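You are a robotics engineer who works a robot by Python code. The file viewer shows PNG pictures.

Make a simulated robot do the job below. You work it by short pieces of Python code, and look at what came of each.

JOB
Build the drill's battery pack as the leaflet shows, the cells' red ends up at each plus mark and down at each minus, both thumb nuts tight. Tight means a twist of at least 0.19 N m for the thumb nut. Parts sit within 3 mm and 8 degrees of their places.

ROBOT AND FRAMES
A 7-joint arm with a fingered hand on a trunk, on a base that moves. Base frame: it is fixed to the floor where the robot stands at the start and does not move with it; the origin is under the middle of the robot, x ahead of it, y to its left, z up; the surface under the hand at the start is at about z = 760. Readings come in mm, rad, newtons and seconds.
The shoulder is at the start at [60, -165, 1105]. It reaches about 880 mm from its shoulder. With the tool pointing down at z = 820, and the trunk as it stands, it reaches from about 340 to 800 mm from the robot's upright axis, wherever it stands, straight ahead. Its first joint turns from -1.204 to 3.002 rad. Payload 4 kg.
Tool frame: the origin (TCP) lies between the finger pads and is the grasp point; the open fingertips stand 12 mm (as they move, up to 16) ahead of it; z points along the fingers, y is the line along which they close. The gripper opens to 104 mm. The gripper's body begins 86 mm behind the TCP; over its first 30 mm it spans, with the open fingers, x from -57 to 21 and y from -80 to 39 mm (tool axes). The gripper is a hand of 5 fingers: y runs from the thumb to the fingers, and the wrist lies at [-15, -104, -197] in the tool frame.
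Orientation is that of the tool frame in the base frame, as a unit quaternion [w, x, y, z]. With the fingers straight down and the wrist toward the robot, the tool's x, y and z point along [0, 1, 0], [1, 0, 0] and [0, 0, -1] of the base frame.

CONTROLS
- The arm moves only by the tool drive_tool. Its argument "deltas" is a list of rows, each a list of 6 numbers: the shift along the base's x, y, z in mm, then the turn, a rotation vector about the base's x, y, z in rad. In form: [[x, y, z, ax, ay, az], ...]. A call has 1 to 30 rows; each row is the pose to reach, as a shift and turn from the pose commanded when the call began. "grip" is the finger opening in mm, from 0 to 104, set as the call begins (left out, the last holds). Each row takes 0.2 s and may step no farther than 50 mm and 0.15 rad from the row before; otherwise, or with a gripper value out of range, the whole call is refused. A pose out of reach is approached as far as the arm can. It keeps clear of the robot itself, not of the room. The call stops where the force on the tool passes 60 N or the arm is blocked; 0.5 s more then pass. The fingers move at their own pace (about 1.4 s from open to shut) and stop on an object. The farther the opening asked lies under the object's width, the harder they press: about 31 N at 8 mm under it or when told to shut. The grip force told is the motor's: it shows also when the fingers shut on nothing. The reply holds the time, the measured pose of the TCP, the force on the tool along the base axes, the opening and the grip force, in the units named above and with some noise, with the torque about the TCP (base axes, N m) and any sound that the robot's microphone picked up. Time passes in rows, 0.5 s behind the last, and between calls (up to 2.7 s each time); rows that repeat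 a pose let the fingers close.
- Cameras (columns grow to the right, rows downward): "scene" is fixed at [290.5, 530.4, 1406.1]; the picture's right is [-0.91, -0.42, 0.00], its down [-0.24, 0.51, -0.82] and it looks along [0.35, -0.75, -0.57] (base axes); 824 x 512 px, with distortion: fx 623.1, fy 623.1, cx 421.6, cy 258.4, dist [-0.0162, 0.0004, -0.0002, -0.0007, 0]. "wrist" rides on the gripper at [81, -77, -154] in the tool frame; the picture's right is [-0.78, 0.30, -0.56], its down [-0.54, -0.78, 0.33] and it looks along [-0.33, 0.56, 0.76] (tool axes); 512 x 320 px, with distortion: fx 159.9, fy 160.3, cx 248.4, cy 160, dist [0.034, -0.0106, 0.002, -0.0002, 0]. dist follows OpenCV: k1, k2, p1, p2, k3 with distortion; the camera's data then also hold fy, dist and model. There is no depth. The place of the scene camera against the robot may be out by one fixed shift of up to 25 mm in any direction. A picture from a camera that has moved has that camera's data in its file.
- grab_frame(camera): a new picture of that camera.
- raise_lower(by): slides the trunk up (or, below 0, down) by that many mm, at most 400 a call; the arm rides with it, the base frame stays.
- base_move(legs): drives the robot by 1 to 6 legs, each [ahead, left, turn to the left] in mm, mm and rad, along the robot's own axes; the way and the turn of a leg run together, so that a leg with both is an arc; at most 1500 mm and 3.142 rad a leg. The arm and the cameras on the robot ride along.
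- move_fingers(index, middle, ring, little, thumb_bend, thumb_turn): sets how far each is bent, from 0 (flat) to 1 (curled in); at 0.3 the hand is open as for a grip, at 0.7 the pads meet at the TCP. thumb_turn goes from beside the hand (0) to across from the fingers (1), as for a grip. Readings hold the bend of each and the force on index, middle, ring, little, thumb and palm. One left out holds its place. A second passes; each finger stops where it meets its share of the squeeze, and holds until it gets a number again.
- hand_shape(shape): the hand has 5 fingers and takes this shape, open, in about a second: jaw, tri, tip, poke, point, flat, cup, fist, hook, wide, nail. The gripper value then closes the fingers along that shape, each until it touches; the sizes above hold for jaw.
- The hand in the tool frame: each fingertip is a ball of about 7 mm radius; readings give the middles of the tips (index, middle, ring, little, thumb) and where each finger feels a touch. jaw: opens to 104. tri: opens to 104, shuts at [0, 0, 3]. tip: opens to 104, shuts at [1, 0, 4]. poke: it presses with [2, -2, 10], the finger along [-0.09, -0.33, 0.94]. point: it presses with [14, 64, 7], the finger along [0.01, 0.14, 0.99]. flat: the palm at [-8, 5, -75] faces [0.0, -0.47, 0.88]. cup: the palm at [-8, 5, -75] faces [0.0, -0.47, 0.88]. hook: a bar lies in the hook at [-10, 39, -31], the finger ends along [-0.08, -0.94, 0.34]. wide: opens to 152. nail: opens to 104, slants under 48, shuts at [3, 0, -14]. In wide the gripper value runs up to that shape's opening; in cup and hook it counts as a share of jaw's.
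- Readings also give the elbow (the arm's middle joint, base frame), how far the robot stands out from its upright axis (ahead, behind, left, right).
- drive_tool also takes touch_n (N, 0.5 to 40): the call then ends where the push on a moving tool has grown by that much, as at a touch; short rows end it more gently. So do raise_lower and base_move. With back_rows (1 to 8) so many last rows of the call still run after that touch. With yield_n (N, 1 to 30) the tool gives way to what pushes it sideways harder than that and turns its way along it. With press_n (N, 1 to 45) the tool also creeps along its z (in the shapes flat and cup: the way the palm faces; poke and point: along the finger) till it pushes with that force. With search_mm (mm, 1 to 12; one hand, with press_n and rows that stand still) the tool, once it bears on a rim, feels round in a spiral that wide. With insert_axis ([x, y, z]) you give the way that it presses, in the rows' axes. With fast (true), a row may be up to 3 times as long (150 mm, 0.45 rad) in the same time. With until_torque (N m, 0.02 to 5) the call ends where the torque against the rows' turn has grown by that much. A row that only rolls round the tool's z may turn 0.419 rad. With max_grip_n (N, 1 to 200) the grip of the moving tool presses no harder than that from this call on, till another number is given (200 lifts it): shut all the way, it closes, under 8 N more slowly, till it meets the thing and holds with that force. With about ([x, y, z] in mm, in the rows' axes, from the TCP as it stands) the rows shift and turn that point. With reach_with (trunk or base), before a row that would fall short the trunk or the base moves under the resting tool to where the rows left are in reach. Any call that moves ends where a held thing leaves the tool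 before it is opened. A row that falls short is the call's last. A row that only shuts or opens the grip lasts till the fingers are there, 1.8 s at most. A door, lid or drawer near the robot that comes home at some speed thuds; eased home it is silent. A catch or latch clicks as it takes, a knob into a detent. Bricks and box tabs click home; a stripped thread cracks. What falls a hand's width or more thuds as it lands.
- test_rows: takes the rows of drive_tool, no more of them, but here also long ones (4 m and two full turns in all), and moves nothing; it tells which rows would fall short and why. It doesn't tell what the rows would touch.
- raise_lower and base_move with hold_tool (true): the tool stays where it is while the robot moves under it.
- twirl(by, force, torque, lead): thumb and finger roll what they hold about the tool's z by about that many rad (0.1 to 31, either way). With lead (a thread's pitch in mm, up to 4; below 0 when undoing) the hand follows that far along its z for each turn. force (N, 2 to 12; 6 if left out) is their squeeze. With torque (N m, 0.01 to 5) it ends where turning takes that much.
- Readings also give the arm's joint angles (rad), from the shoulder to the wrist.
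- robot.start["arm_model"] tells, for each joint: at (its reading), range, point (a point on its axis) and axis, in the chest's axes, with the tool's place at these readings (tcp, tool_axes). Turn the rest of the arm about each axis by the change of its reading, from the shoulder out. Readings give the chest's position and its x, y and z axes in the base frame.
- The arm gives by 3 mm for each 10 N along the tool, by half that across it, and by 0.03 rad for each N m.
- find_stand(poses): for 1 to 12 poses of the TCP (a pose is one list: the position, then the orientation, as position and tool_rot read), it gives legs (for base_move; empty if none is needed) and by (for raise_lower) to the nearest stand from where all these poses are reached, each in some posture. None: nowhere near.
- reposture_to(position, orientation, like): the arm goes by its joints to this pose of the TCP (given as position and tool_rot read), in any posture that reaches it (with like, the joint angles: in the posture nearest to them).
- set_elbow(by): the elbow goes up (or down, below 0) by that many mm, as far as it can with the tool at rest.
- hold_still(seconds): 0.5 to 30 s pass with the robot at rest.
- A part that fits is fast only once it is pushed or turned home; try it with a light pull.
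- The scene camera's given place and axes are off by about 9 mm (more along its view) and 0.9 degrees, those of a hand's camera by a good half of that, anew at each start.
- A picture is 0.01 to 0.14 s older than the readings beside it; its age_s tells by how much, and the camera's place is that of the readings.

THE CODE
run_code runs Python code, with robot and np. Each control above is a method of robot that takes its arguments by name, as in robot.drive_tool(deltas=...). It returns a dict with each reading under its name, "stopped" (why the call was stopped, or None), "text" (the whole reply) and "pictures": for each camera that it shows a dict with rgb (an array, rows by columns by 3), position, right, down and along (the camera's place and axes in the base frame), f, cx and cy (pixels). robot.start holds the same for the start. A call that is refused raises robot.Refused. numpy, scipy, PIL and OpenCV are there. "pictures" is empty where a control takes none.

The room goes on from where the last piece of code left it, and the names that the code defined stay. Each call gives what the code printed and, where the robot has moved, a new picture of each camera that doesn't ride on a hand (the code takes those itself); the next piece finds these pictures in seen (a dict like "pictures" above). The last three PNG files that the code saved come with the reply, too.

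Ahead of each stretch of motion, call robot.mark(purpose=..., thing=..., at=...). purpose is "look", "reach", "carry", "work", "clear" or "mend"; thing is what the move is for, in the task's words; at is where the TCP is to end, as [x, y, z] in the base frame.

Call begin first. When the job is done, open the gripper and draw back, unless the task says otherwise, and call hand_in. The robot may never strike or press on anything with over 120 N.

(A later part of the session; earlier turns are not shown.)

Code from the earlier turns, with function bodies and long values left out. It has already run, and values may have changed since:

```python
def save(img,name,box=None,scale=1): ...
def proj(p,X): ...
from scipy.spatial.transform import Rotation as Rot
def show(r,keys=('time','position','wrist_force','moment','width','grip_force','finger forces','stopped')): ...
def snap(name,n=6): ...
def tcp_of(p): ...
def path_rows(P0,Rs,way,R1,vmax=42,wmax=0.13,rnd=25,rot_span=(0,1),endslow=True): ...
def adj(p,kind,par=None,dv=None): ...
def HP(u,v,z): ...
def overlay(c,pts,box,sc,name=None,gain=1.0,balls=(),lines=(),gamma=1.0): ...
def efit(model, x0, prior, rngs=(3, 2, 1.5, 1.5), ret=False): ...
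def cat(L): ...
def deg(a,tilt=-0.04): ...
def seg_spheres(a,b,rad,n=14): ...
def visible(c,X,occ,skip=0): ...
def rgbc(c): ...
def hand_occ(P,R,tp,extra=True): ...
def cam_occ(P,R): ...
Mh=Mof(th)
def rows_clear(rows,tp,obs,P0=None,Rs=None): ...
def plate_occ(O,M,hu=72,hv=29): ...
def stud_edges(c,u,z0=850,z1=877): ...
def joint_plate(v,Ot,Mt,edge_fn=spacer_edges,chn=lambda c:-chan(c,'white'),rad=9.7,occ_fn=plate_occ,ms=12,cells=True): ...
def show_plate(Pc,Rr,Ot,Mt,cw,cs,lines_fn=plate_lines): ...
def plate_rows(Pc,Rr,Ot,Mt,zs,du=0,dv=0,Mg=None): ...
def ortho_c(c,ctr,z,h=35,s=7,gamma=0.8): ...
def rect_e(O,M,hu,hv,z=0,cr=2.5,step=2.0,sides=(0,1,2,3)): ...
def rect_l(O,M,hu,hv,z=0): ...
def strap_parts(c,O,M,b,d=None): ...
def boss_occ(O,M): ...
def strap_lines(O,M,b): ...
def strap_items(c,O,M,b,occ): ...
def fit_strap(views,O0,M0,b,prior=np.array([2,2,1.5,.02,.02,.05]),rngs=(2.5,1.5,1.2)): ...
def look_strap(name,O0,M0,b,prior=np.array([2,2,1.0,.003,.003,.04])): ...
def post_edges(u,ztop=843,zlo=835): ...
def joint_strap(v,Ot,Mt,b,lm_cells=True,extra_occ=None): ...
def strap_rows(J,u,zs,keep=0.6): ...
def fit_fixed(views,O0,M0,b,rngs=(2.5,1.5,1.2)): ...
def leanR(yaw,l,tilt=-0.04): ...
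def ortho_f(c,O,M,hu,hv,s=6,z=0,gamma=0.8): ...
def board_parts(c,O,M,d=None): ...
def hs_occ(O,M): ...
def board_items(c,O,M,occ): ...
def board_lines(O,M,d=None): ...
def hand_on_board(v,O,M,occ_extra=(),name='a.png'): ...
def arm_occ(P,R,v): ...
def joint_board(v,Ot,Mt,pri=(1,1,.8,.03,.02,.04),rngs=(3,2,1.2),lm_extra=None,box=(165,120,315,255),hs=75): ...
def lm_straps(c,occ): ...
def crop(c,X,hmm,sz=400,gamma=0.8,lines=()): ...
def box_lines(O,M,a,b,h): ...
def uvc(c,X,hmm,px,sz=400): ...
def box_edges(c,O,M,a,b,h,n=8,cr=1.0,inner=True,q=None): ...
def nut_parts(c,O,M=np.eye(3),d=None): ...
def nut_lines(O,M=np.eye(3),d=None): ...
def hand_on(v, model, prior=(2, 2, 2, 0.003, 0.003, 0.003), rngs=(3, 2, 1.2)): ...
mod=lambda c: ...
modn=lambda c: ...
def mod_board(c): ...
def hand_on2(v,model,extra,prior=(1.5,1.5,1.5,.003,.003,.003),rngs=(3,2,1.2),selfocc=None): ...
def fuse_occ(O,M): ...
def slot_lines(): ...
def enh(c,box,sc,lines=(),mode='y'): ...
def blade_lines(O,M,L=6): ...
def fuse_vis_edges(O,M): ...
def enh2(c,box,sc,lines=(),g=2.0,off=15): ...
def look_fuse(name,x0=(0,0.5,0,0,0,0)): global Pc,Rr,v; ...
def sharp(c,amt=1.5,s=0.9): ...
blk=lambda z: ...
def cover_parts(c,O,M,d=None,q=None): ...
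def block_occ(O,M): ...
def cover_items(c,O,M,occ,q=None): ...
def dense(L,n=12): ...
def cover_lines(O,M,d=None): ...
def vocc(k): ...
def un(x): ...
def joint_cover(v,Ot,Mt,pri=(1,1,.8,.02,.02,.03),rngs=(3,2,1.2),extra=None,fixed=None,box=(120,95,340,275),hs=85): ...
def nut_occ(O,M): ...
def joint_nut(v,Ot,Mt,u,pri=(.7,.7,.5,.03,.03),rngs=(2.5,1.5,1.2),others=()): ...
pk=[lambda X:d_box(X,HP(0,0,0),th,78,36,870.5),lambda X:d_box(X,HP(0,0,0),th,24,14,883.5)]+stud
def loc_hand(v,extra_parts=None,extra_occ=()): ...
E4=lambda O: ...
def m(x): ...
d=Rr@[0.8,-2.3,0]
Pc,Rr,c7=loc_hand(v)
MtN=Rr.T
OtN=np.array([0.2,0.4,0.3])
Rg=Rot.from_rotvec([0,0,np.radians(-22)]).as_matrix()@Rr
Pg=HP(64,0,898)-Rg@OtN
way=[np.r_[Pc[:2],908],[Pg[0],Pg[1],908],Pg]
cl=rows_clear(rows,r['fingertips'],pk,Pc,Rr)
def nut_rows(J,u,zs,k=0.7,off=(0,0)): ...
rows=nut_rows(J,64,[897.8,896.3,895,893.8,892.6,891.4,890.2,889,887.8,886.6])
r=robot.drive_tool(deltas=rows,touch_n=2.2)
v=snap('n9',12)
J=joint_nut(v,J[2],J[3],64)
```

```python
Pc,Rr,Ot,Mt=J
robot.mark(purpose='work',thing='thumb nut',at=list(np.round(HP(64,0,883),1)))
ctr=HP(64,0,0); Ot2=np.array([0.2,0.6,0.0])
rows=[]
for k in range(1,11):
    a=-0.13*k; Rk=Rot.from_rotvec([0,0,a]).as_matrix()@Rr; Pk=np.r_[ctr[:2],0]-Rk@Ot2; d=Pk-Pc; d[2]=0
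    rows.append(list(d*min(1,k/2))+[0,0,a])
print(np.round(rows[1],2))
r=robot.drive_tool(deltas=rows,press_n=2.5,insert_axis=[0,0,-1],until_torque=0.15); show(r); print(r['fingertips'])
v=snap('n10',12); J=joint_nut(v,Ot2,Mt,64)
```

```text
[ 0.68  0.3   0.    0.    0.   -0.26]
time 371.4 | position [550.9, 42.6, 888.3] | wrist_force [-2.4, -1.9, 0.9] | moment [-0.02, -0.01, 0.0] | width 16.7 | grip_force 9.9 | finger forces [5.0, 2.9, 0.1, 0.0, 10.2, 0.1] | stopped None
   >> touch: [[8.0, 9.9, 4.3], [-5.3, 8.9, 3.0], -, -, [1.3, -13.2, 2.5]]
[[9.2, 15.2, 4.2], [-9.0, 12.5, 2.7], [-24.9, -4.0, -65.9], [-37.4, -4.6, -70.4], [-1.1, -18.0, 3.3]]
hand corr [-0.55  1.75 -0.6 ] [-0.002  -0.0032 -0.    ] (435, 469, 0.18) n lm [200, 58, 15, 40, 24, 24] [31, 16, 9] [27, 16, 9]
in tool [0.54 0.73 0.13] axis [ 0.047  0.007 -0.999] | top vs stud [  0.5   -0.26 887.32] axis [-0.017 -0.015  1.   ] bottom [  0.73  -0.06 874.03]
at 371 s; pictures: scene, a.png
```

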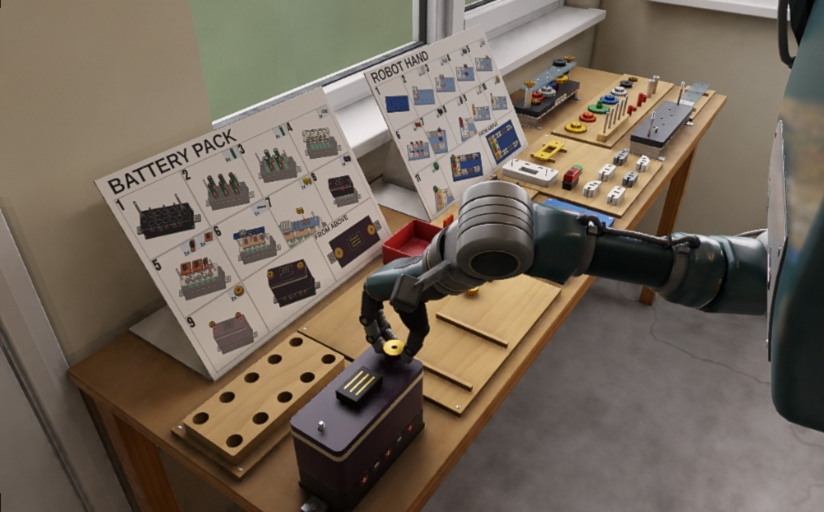

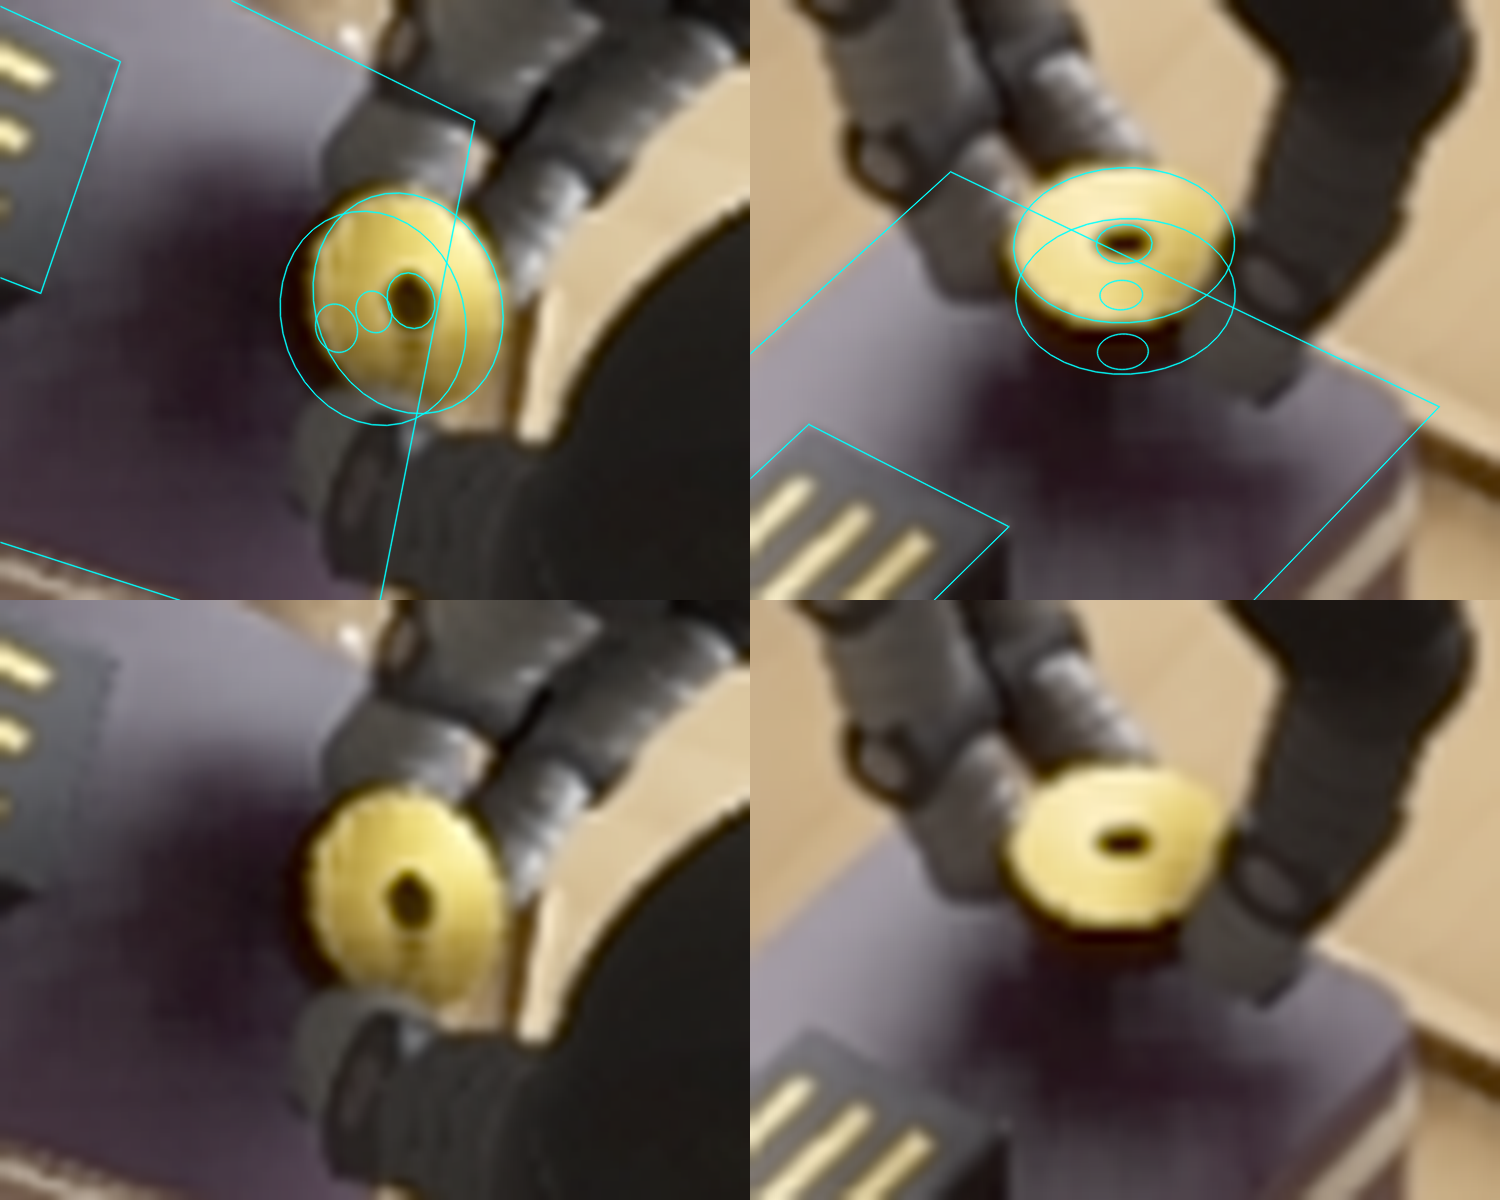

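```python
Pc,Rr,Ot,Mt=J
Rt=deg(0,-0.01); PT=np.array([0.4,-0.2,3.6])
Pt=HP(64,0,887.6-2.8)-Rt@PT; d=Pt-Pc; rv=Rot.from_matrix(Rt@Rr.T).as_rotvec(); print(np.round(d,2),np.round(rv,3))
rows=[[0,0,0.6,0,0,0],[0,0,1.5,0,0,0],list(d*0.5+[0,0,10])+list(rv*0.5),list(d+[0,0,18])+list(rv)]
r=robot.drive_tool(deltas=rows,grip=38); show(r)
r=robot.hand_shape(shape='tip'); show(r)
def nut_height(v,u,z0):
    cs=adj(v['s'],'s'); P,R=tcp_of(v['w']); occs=cat([hand_occ(P,R,v['r']['fingertips']),cam_occ(P,R),arm_occ(P,R,v)]); O=HP(u,0,z0); ch=rgbc(cs)
    it=[visible(cs,p_[0],occs) for p_ in nut_parts(cs,O)[:2]]
    x,i=efit(lambda x:[(cs,ch,*[e[k] for e in p_],5) for p_,k in zip(nut_parts(cs,O+Mh@x)[:2],it) if k.any()],np.zeros(3),np.array([.05,.05,3]),(2,1.5,1.2))
    print('nut top z (scene) %.2f'%(z0+x[2]),np.round(x[:2],2),i); return z0+x[2]
def look_nut(name,u,z0,others=()):
    global v,Pc,Rr
    v=snap(name,12); z=nut_height(v,u,z0); O=HP(u,0,z)
    Pc,Rr,c=loc_hand(v,lambda c:nut_parts(c,O),[seg_spheres(O-[0,0,0.],O-[0,0,0.01],0.01,2)]+list(others)); print('nut in tool',np.round(Rr.T@(O-Pc),2),'axis in tool',np.round(Rr[2],3))
    cs=adj(v['s'],'s'); q=proj(cs,O-[0,0,6])[0].astype(int)
    save(np.vstack([np.hstack([overlay(c,[],(205,160,280,220),10,lines=l,gamma=0.65),overlay(cs,[],(q[0]-37,q[1]-30,q[0]+38,q[1]+30),10,lines=l,gamma=0.65)]) for l in(nut_lines(O),[])]),'a.png')
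    return z
zN=look_nut('n11',64,887.5)
```

```text
[1.29 0.35 0.98] [-0.027  0.02   0.113]
time 373.7 | position [551.9, 44.6, 905.6] | wrist_force [-0.6, -0.5, 0.4] | moment [-0.01, 0.0, 0.01] | width 38.0 | grip_force 0.0 | finger forces [0.0, 0.0, 0.0, 0.0, 0.1, 0.1] | stopped None
time 374.6 | position [552.0, 44.2, 904.5] | wrist_force [1.1, 0.5, 0.2] | moment [-0.03, 0.01, 0.0] | width 98.7 | grip_force 0.1 | finger forces [0.0, 0.0, 0.0, 0.0, 0.1, 0.0] | stopped None
nut top z (scene) 887.50 [ 0.04 -0.06] (52, 52, 0.25)
corr [-0.83  1.97  0.64] [-0.0075 -0.0022 -0.0014] (428, 442, 0.17) [200, 60, 28, 40, 24, 24, 36, 16, 14]
nut in tool [-1.28  0.24 19.22] axis in tool [-0.011  0.003 -1.   ]
at 375 s; pictures: scene, a.png
```

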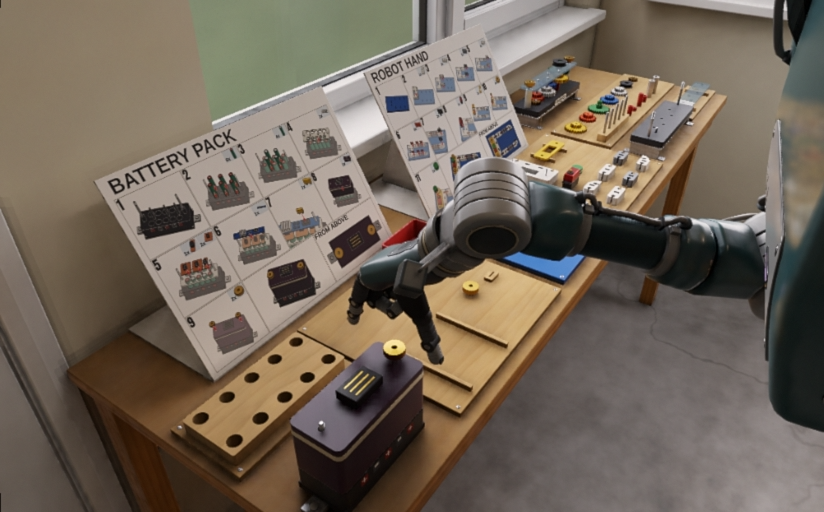

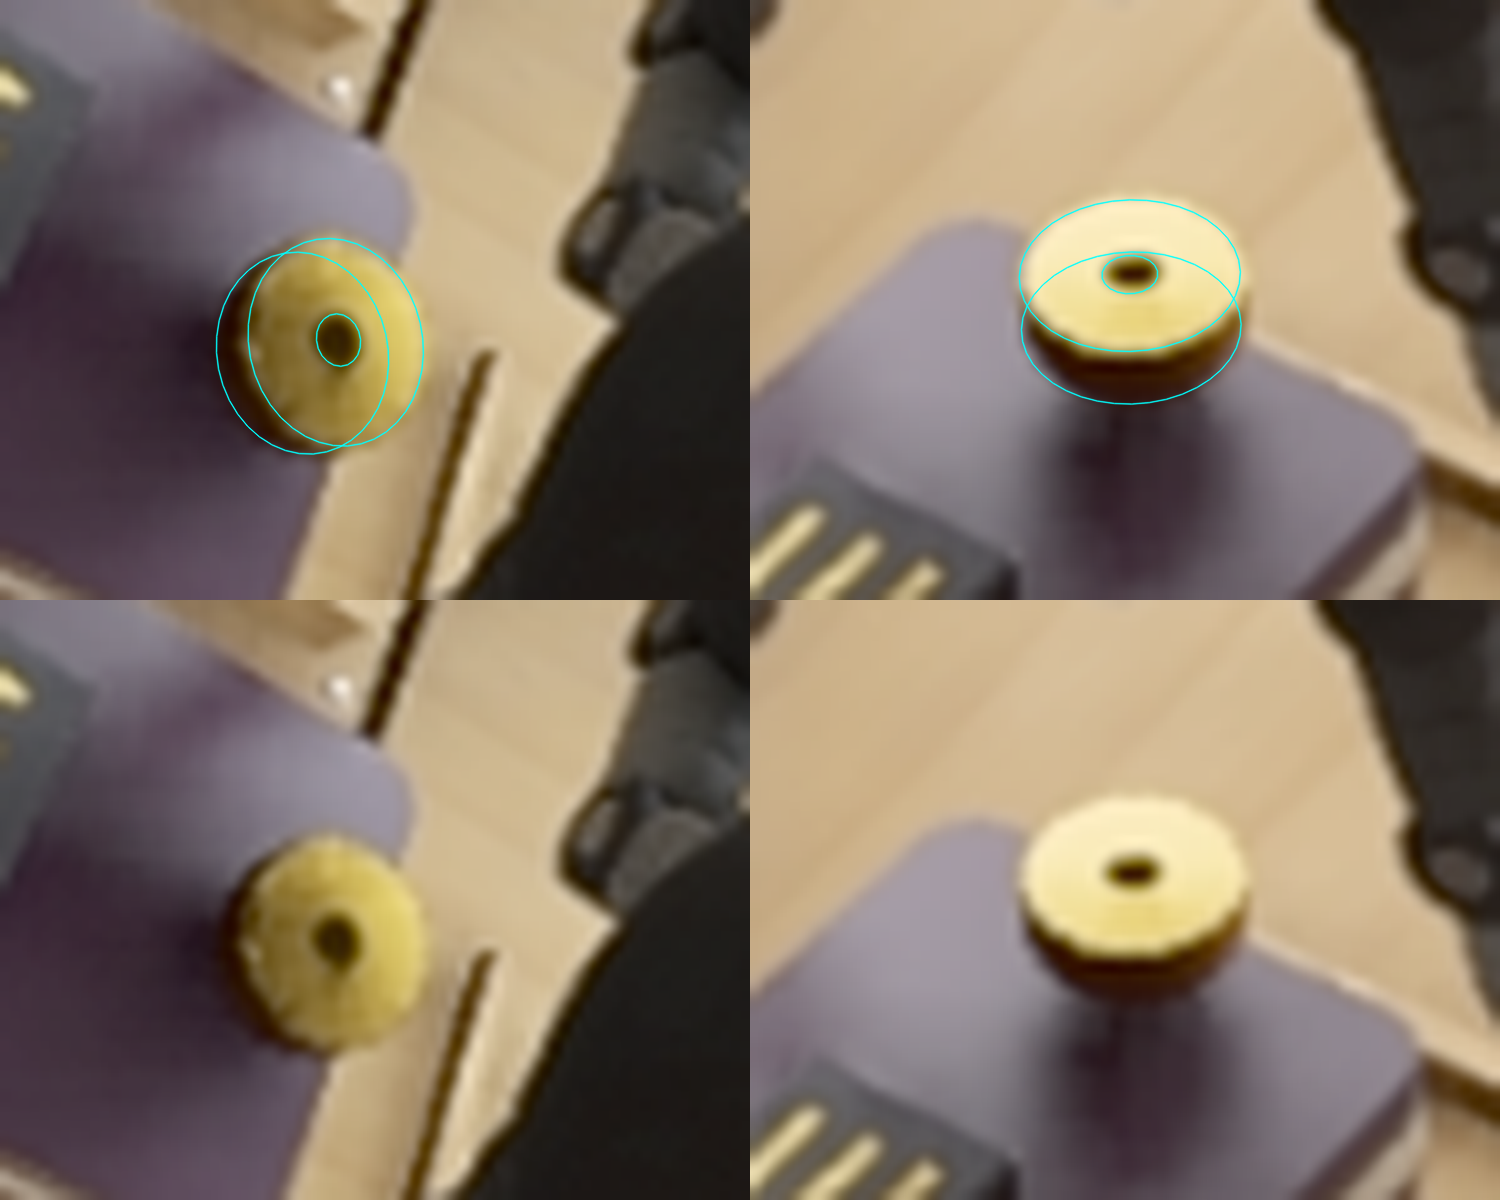

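```python
Pt=HP(64,0,zN-2.8)-Rt@PT
rows=path_rows(Pc,Rr,[Pt],Rt,vmax=5); print(len(rows))
r=robot.drive_tool(deltas=rows.tolist(),grip=32); show(r); print(r['fingertips'])
zN=look_nut('n12',64,887.5)
```

```text
5
time 376.1 | position [552.3, 42.3, 887.1] | wrist_force [-1.0, 0.1, 0.2] | moment [0.03, 0.02, 0.01] | width 36.6 | grip_force 2.8 | finger forces [0.1, 0.0, 0.0, 0.0, 0.0, 0.0] | stopped None
[[-0.7, 24.2, 3.8], [-8.7, -4.2, -47.8], [-25.0, -6.9, -55.8], [-36.3, -8.3, -62.2], [-0.1, -26.9, 3.1]]
nut top z (scene) 887.18 [ 0.02 -0.03] (52, 52, 0.29)
corr [-1.06  2.23  0.03] [-0.0053 -0.0031 -0.0016] (416, 436, 0.18) [200, 59, 23, 40, 24, 24, 36, 16, 14]
nut in tool [ 0.75 -0.75  0.65] axis in tool [ 0.     0.015 -1.   ]
at 376 s; pictures: scene, a.png
```

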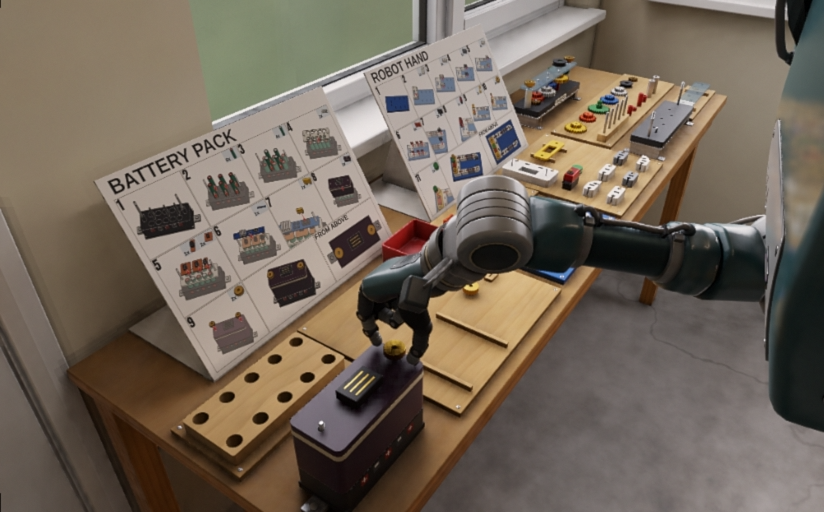

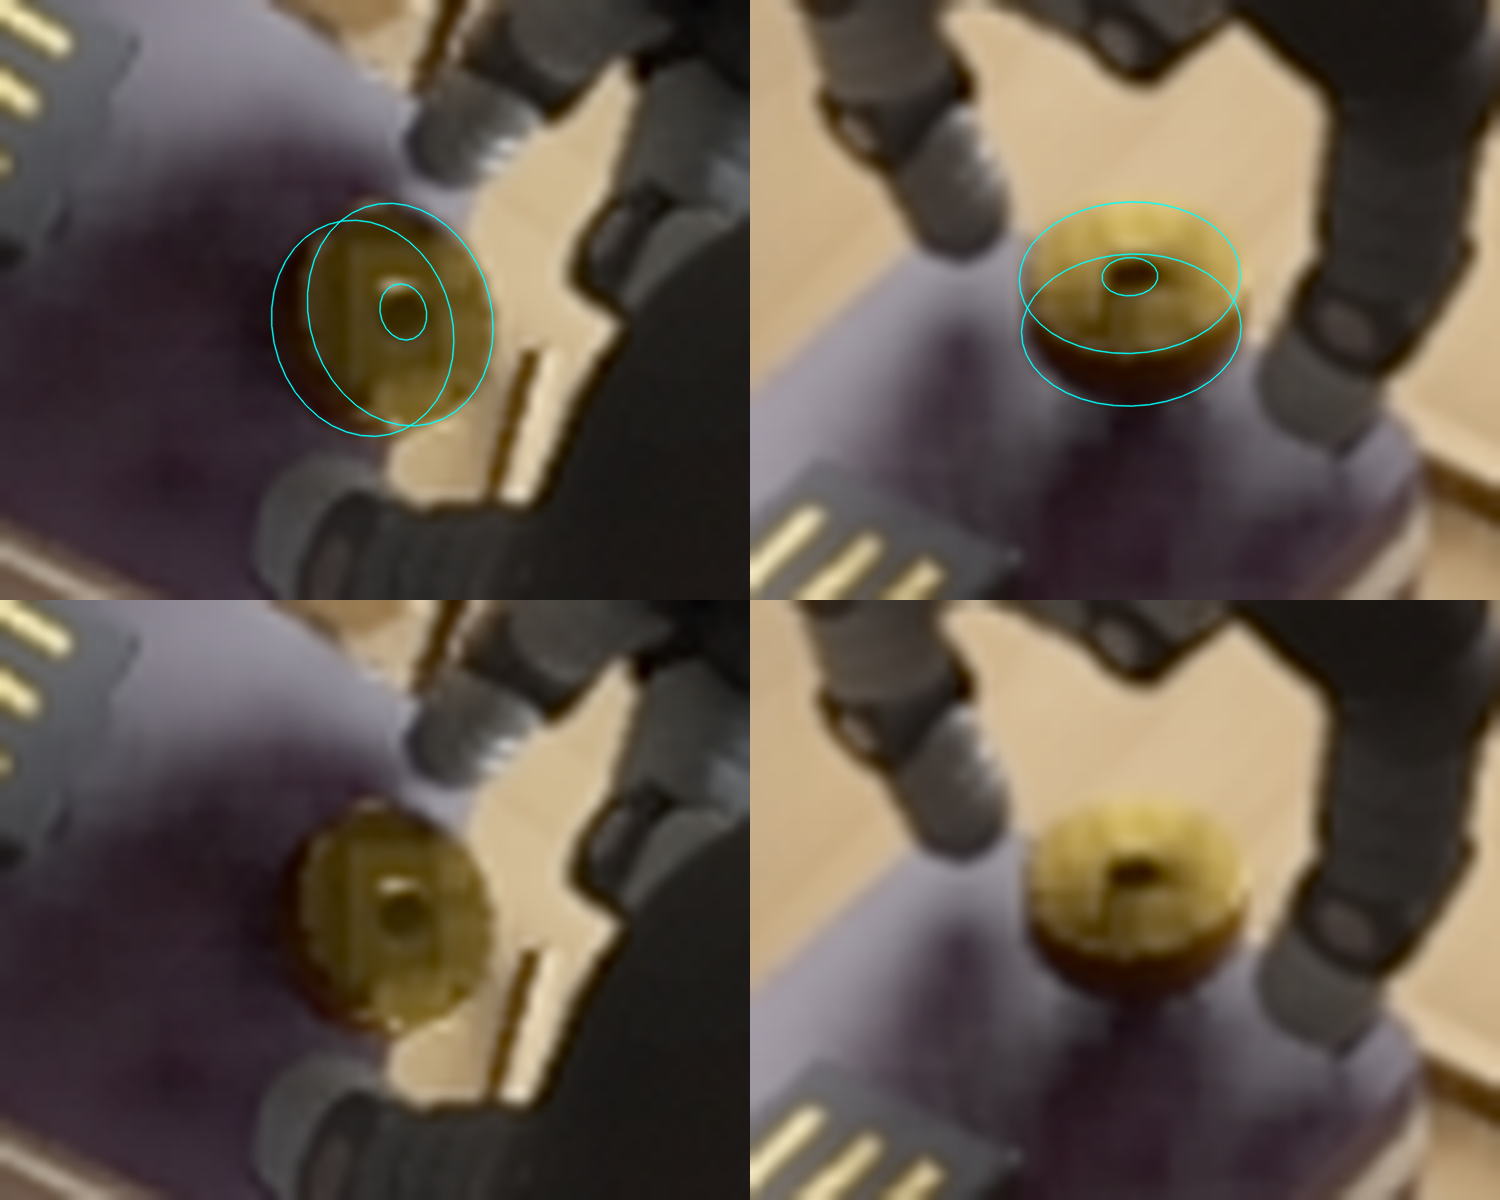

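```python
t0=r['time']
r=robot.twirl(by=6.3,force=6,torque=0.24,lead=1.0); show(r); print(r['fingertips'],r['time']-t0)
zN=look_nut('n13',64,886.3)
```

```text
time 397.0 | position [552.1, 41.6, 886.0] | wrist_force [-0.1, 0.9, 0.1] | moment [0.0, 0.0, -0.01] | width 27.5 | grip_force 0.0 | finger forces [0.0, 0.0, 0.0, 0.0, 0.1, 0.1] | stopped None
   >> mean force: [0.12, -0.14, -0.08] / strokes: 9
[[4.4, 19.2, 4.0], [-7.9, -2.0, -50.9], [-24.1, -6.2, -59.2], [-37.5, -7.0, -64.9], [-5.1, -22.8, 2.6]] 20.899999999999977
nut top z (scene) 885.97 [ 0.03 -0.04] (49, 49, 0.28)
corr [ 0.34  1.3  -2.51] [ 0.0001 -0.004   0.0009] (395, 431, 0.2) [200, 58, 22, 40, 24, 24, 34, 16, 13]
nut in tool [ 2.33 -3.56 -2.67] axis in tool [ 0.006  0.018 -1.   ]
at 397 s; pictures: scene, a.png
```

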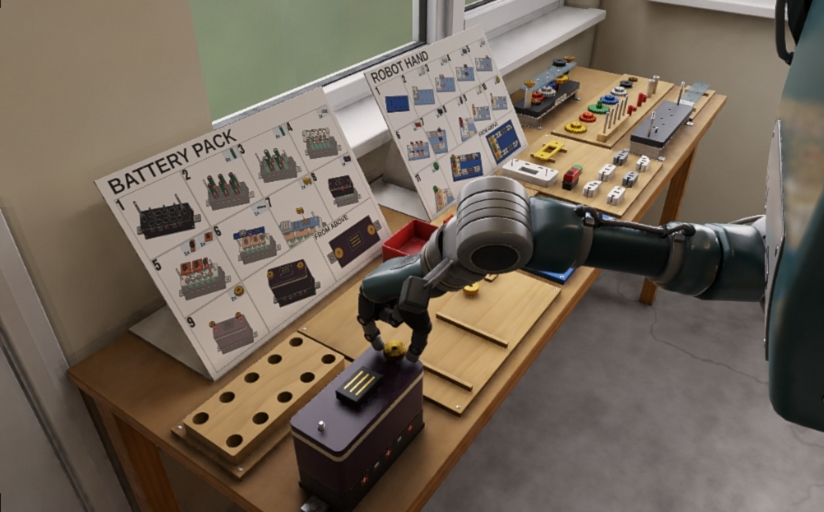

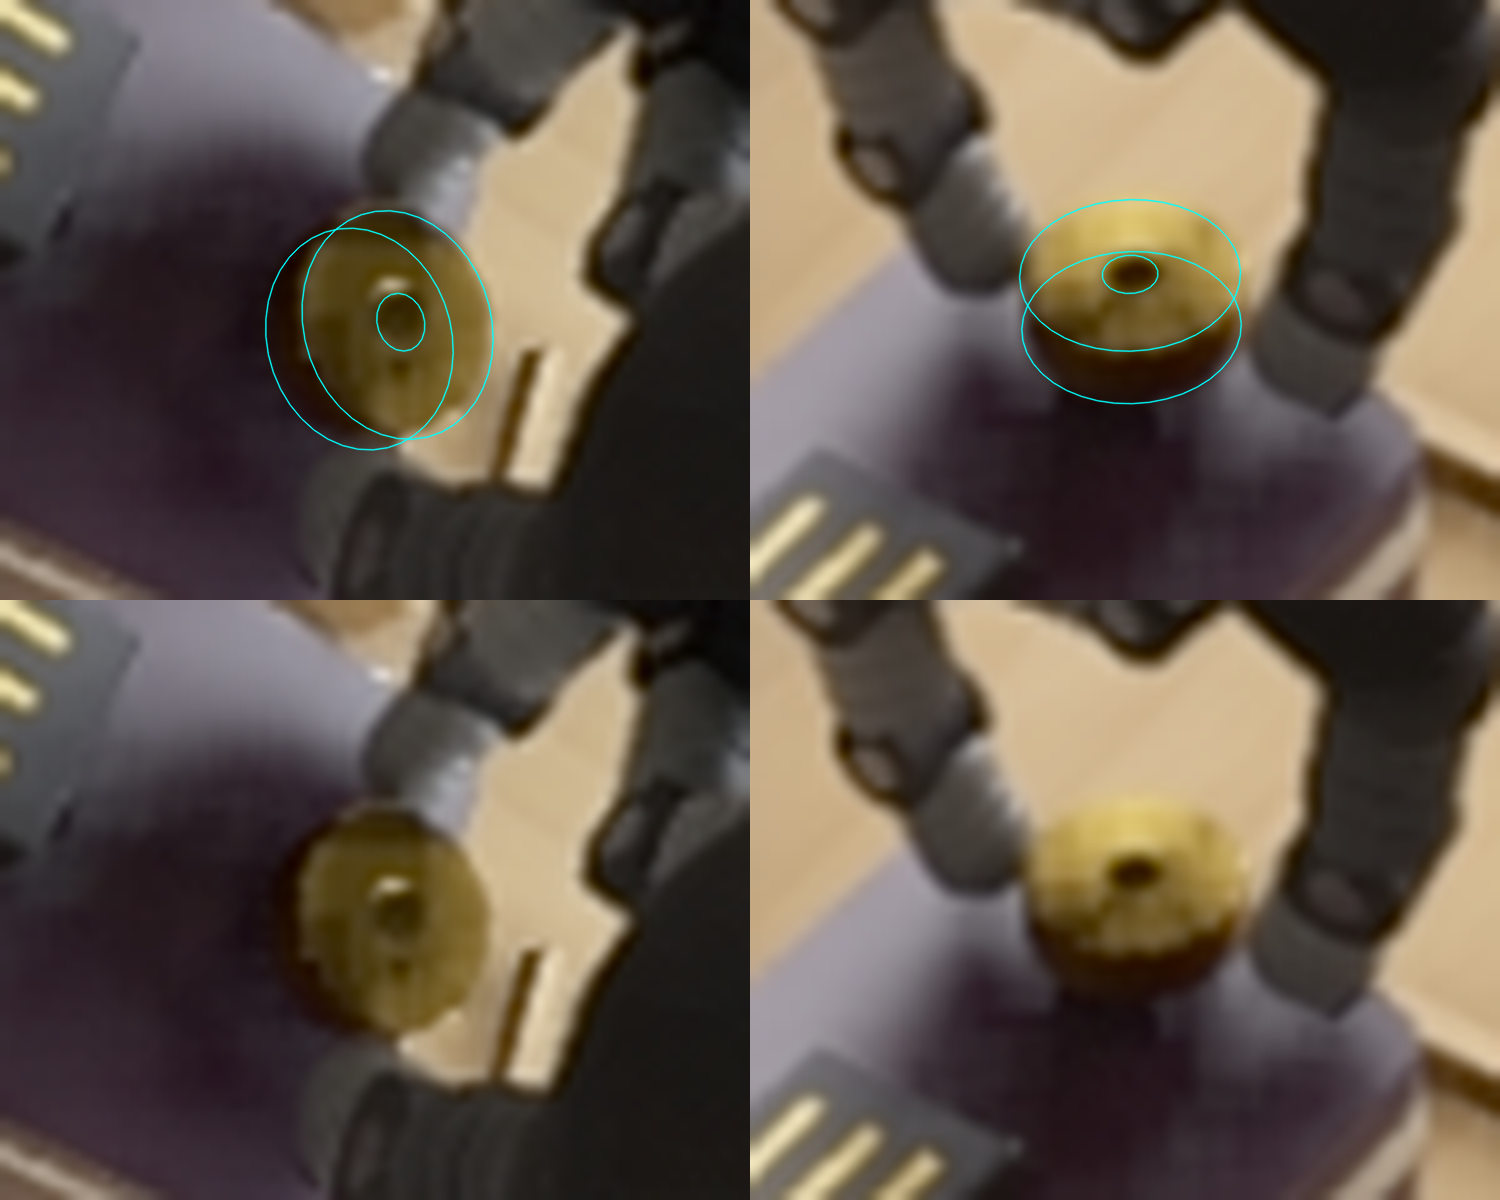

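```python
print(r['text'])
t0=r['time']
r=robot.drive_tool(deltas=[[0,0,0,0,0,0]],max_grip_n=200)
r=robot.twirl(by=20,force=6,torque=0.26,lead=1.2); print(r['text']); print(r['time']-t0)
zN=look_nut('n14',64,883.8)
```

```text
time: 397.0
position: [552.1, 41.6, 886.0]
tool_rot: [0.003, 0.762, 0.648, 0.006]
wrist_force: [-0.1, 0.9, 0.1]
mean force: [0.12, -0.14, -0.08]
moment: [0.0, 0.0, -0.01]
width: 27.5
grip_force: 0.0
shape: tip
bend: [0.6, 0.95, 0.97, 0.99, 0.59, 1.0]
finger forces: [0.0, 0.0, 0.0, 0.0, 0.1, 0.1]
fingertips: [[4.4, 19.2, 4.0], [-7.9, -2.0, -50.9], [-24.1, -6.2, -59.2], [-37.5, -7.0, -64.9], [-5.1, -22.8, 2.6]]
joint angles: [-0.215, 0.466, -0.29, 2.168, -0.023, -1.262, 0.675]
elbow: [162.5, -99.3, 1028.9]
trunk travel left (down, up): [-830.0, 80.0]
robot x, y, heading: [151.2, 215.6, -0.003]
stands out: [450.0, 240.0, 240.0, 387.0]
chest position: [149.4, 211.7, 1334.4]
chest axes: [[1.0, -0.0002, -0.0008], [0.0002, 1.0, 0.0024], [0.0008, -0.0024, 1.0]]
fingers rolled: 6.301
strokes: 9
time: 471.9
position: [545.2, 14.8, 886.7]
tool_rot: [-0.004, 0.979, 0.202, 0.009]
wrist_force: [-0.3, -19.1, 3.4]
mean force: [0.24, -12.13, 2.41]
moment: [0.12, 0.0, 0.14]
width: 38.9
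grip_force: 0.1
shape: tip
bend: [0.57, 0.93, 0.95, 0.97, 0.54, 1.0]
finger forces: [0.1, 0.0, 0.1, 0.0, 18.6, 0.0]
fingertips: [[0.2, 22.8, 4.0], [-9.6, -4.7, -46.5], [-25.2, -7.0, -55.8], [-36.2, -7.9, -62.1], [0.8, -22.4, 1.7]]
touch: [-, -, -, -, [4.0, -30.8, 0.3]]
joint angles: [-0.096, 0.15, -0.297, 2.042, -0.541, -1.785, 1.335]
elbow: [195.9, 6.9, 995.5]
trunk travel left (down, up): [-830.0, 80.0]
robot x, y, heading: [151.2, 215.5, -0.003]
stands out: [432.0, 240.0, 240.0, 276.0]
chest position: [150.0, 206.8, 1335.0]
chest axes: [[1.0, -0.0006, -0.0006], [0.0006, 1.0, 0.0053], [0.0006, -0.0053, 1.0]]
fingers rolled: 16.703
strokes: 19
stopped: it turns too hard, or the strokes slip, at about 0.16 N m
74.89999999999998
nut top z (scene) 883.64 [ 0.03 -0.04] (42, 42, 0.2)
corr [-0.47  2.19  0.24] [-0.003 -0.001  0.001] (346, 405, 0.29) [200, 50, 8, 40, 24, 24, 29, 16, 14]
nut in tool [ 15.78 -23.4    2.09] axis in tool [ 0.021 -0.002 -1.   ]
at 472 s; pictures: scene, a.png
```

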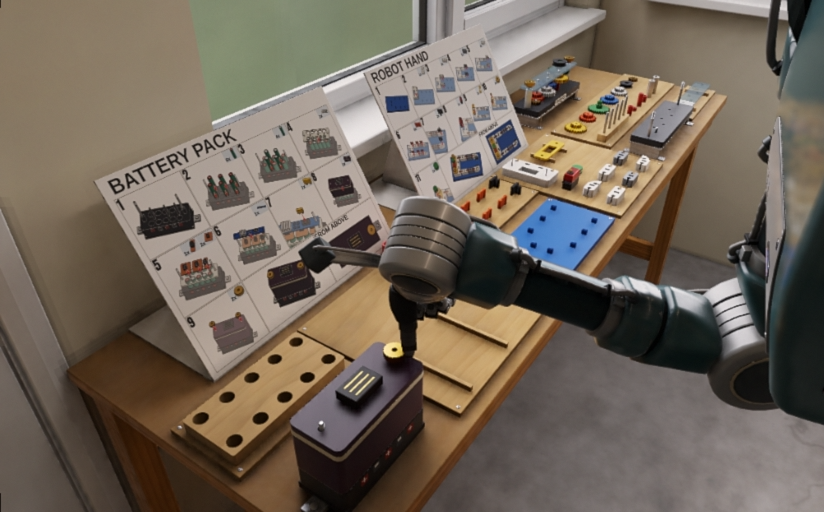

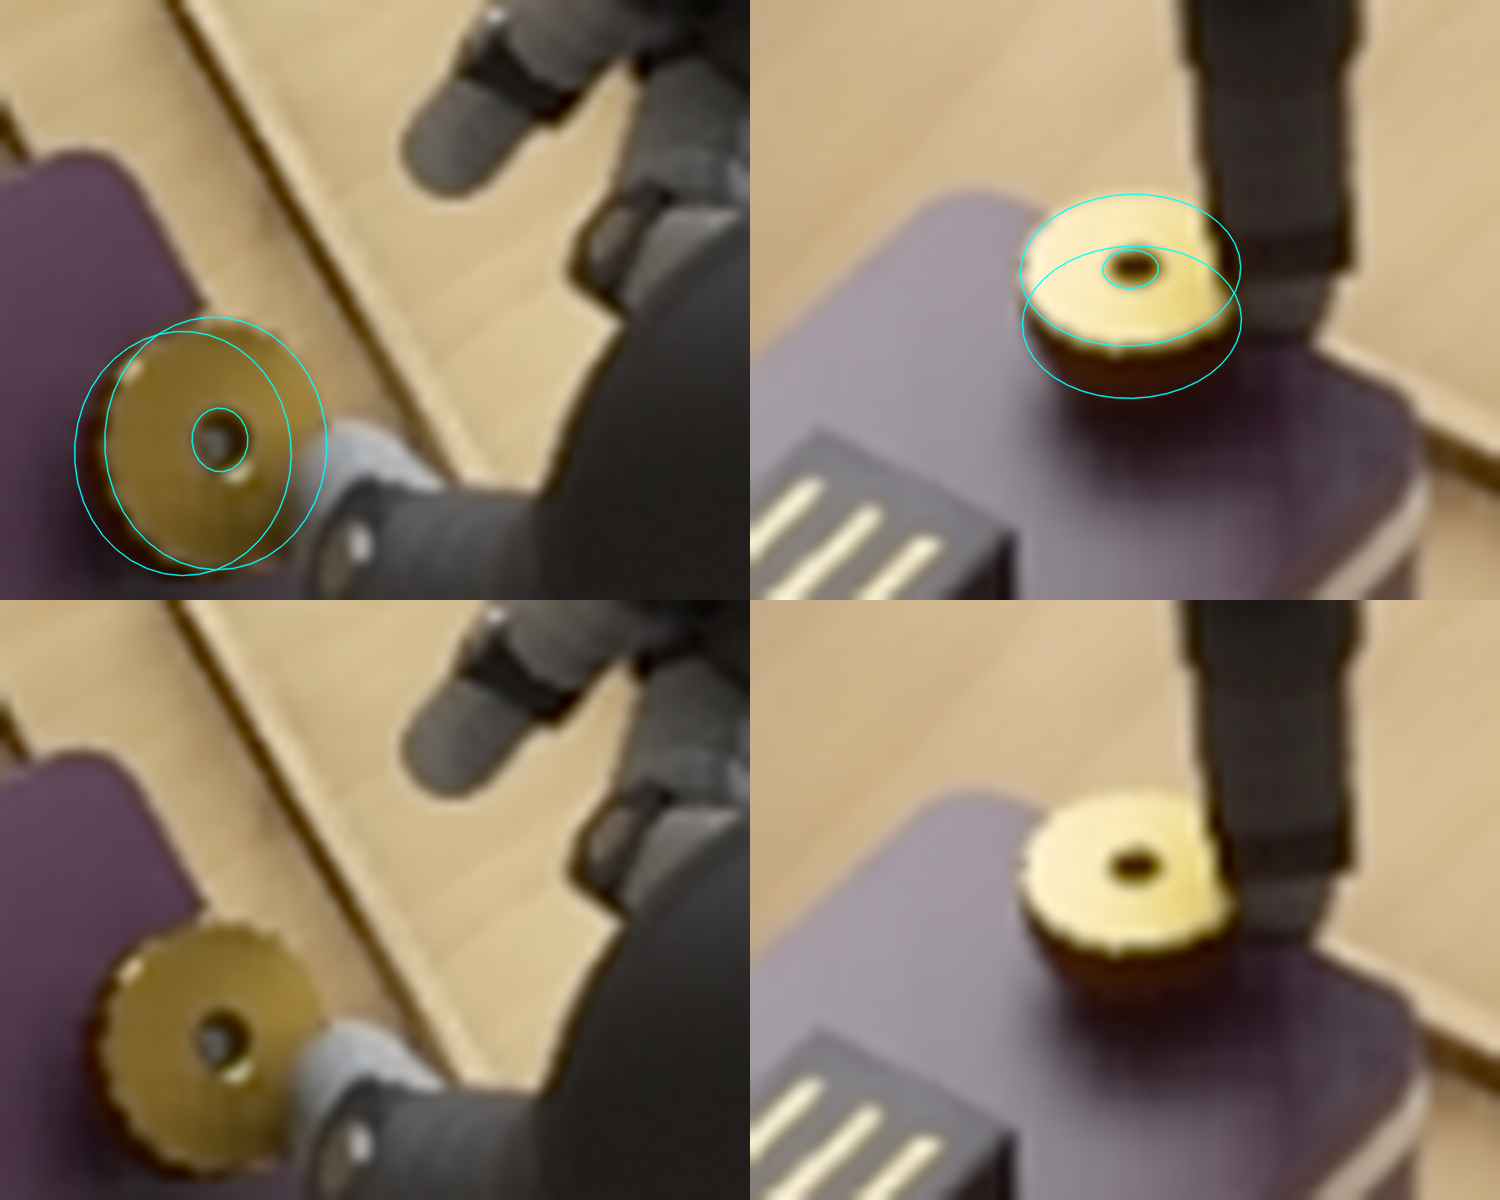

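```python
Rt=deg(8,-0.02); PT3=np.array([0.3,0.3,3.6])
Pt=HP(64,0,zN-2.6)-Rt@PT3
robot.mark(purpose='mend',thing='thumb nut',at=list(np.round(Pt,1)))
way=[Pc+[0,-7,2],Pc+[0,-7,22],Pt+[0,0,20]]
rows=path_rows(Pc,Rr,way,Rt,vmax=12,wmax=0.145,rnd=5,rot_span=(0.3,1)); print(len(rows),np.round(rows[:4],2))
r=robot.drive_tool(deltas=rows.tolist()); show(r)
r=robot.hand_shape(shape='tri'); show(r)
zN=look_nut('n15',64,883.6)
```

```text
15 [[ 0.   -1.95  0.56 -0.   -0.    0.  ]
 [ 0.   -4.66  1.45 -0.   -0.    0.  ]
 [ 0.   -6.81  4.12 -0.   -0.    0.  ]
 [ 0.   -7.    8.22 -0.   -0.    0.  ]]
time 475.2 | position [549.2, 51.0, 903.7] | wrist_force [-0.8, 0.3, 0.8] | moment [0.01, -0.01, 0.01] | width 36.2 | grip_force 0.0 | finger forces [0.0, 0.0, 0.0, 0.0, 0.0, 0.0] | stopped None
time 476.1 | position [549.0, 51.1, 903.9] | wrist_force [0.0, -0.4, 0.1] | moment [0.01, 0.03, 0.01] | width 99.5 | grip_force 0.1 | finger forces [0.0, 0.0, 0.0, 0.0, 0.1, 0.0] | stopped None
nut top z (scene) 883.81 [ 0.04 -0.05] (52, 52, 0.19)
corr [-0.55  3.5   1.81] [-0.0069 -0.0025  0.0006] (416, 428, 0.17) [186, 60, 28, 40, 24, 24, 36, 16, 14]
nut in tool [-8.73  2.26 20.46] axis in tool [ 0.002  0.016 -1.   ]
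at 476 s; pictures: scene, a.png
```

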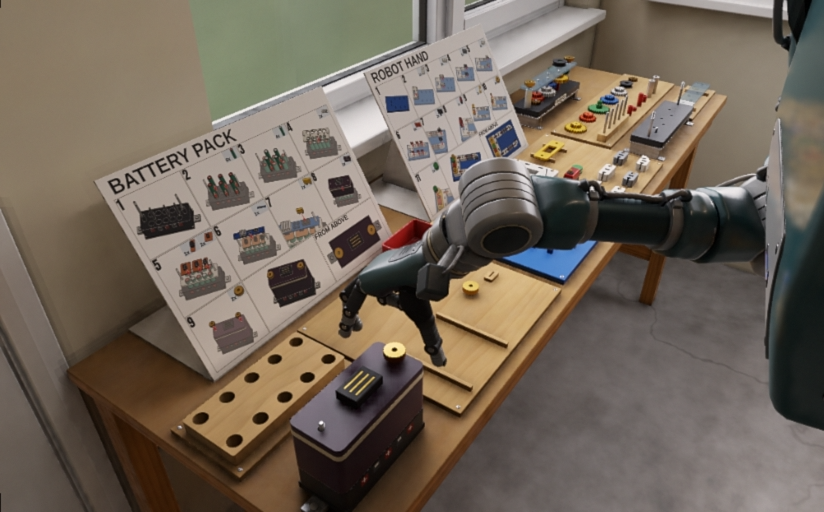

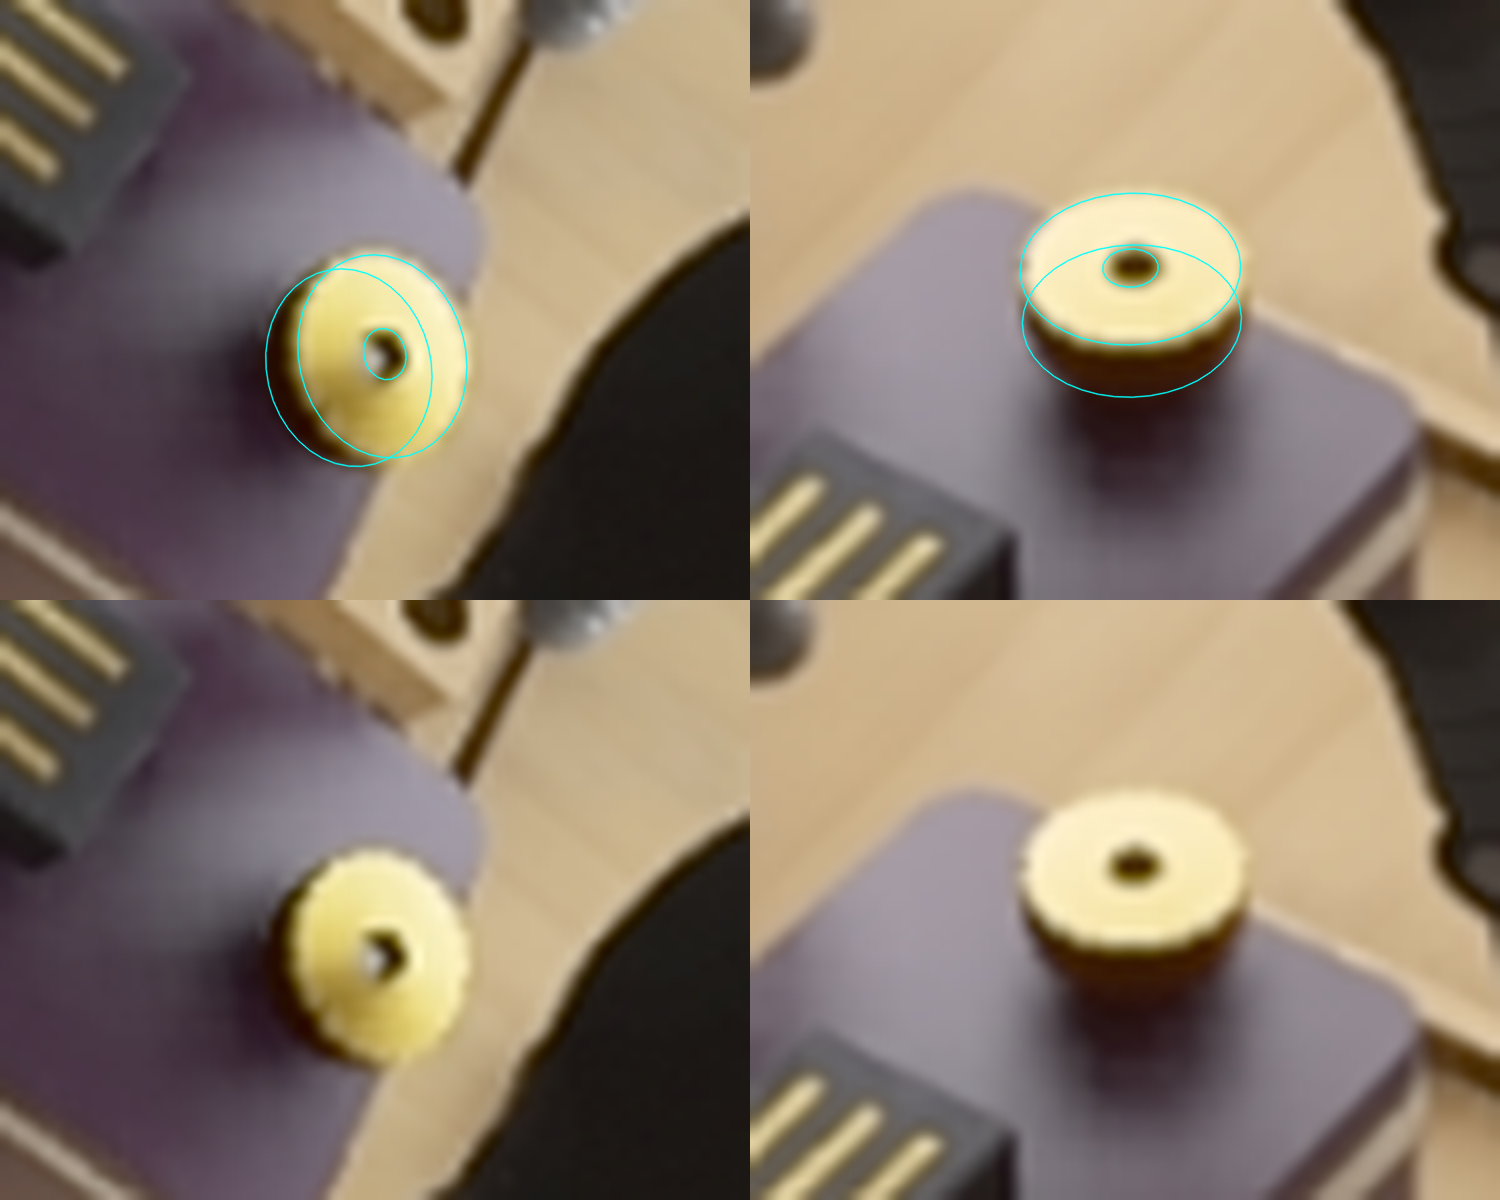

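```python
Pt=HP(64,0,zN-2.6)-Rt@PT3
rows=path_rows(Pc,Rr,[Pt+[0,0,12],Pt+[0,0,0.8]],Rt,vmax=6.5,rnd=5); print(len(rows))
r=robot.drive_tool(deltas=rows.tolist(),grip=35); show(r); print(r['fingertips'])
zN=look_nut('n16',64,883.7)
```

```text
5
time 477.6 | position [552.0, 42.9, 884.7] | wrist_force [-1.1, -0.7, 0.2] | moment [0.0, 0.03, -0.02] | width 34.1 | grip_force 0.1 | finger forces [0.1, 0.0, 0.0, 0.0, 0.0, 0.0] | stopped None
[[8.8, 22.4, 4.3], [-9.3, 23.2, 3.2], [-25.2, -7.0, -55.8], [-36.5, -7.3, -62.6], [1.5, -23.5, 3.0]]
nut top z (scene) 883.55 [ 0.04 -0.05] (51, 52, 0.19)
corr [-1.37  1.31  0.59] [-0.0061 -0.0027 -0.0028] (399, 409, 0.17) [182, 55, 22, 40, 24, 24, 36, 16, 10]
nut in tool [-0.12  0.86  1.42] axis in tool [-0.002  0.019 -1.   ]
at 478 s; pictures: scene, a.png
```

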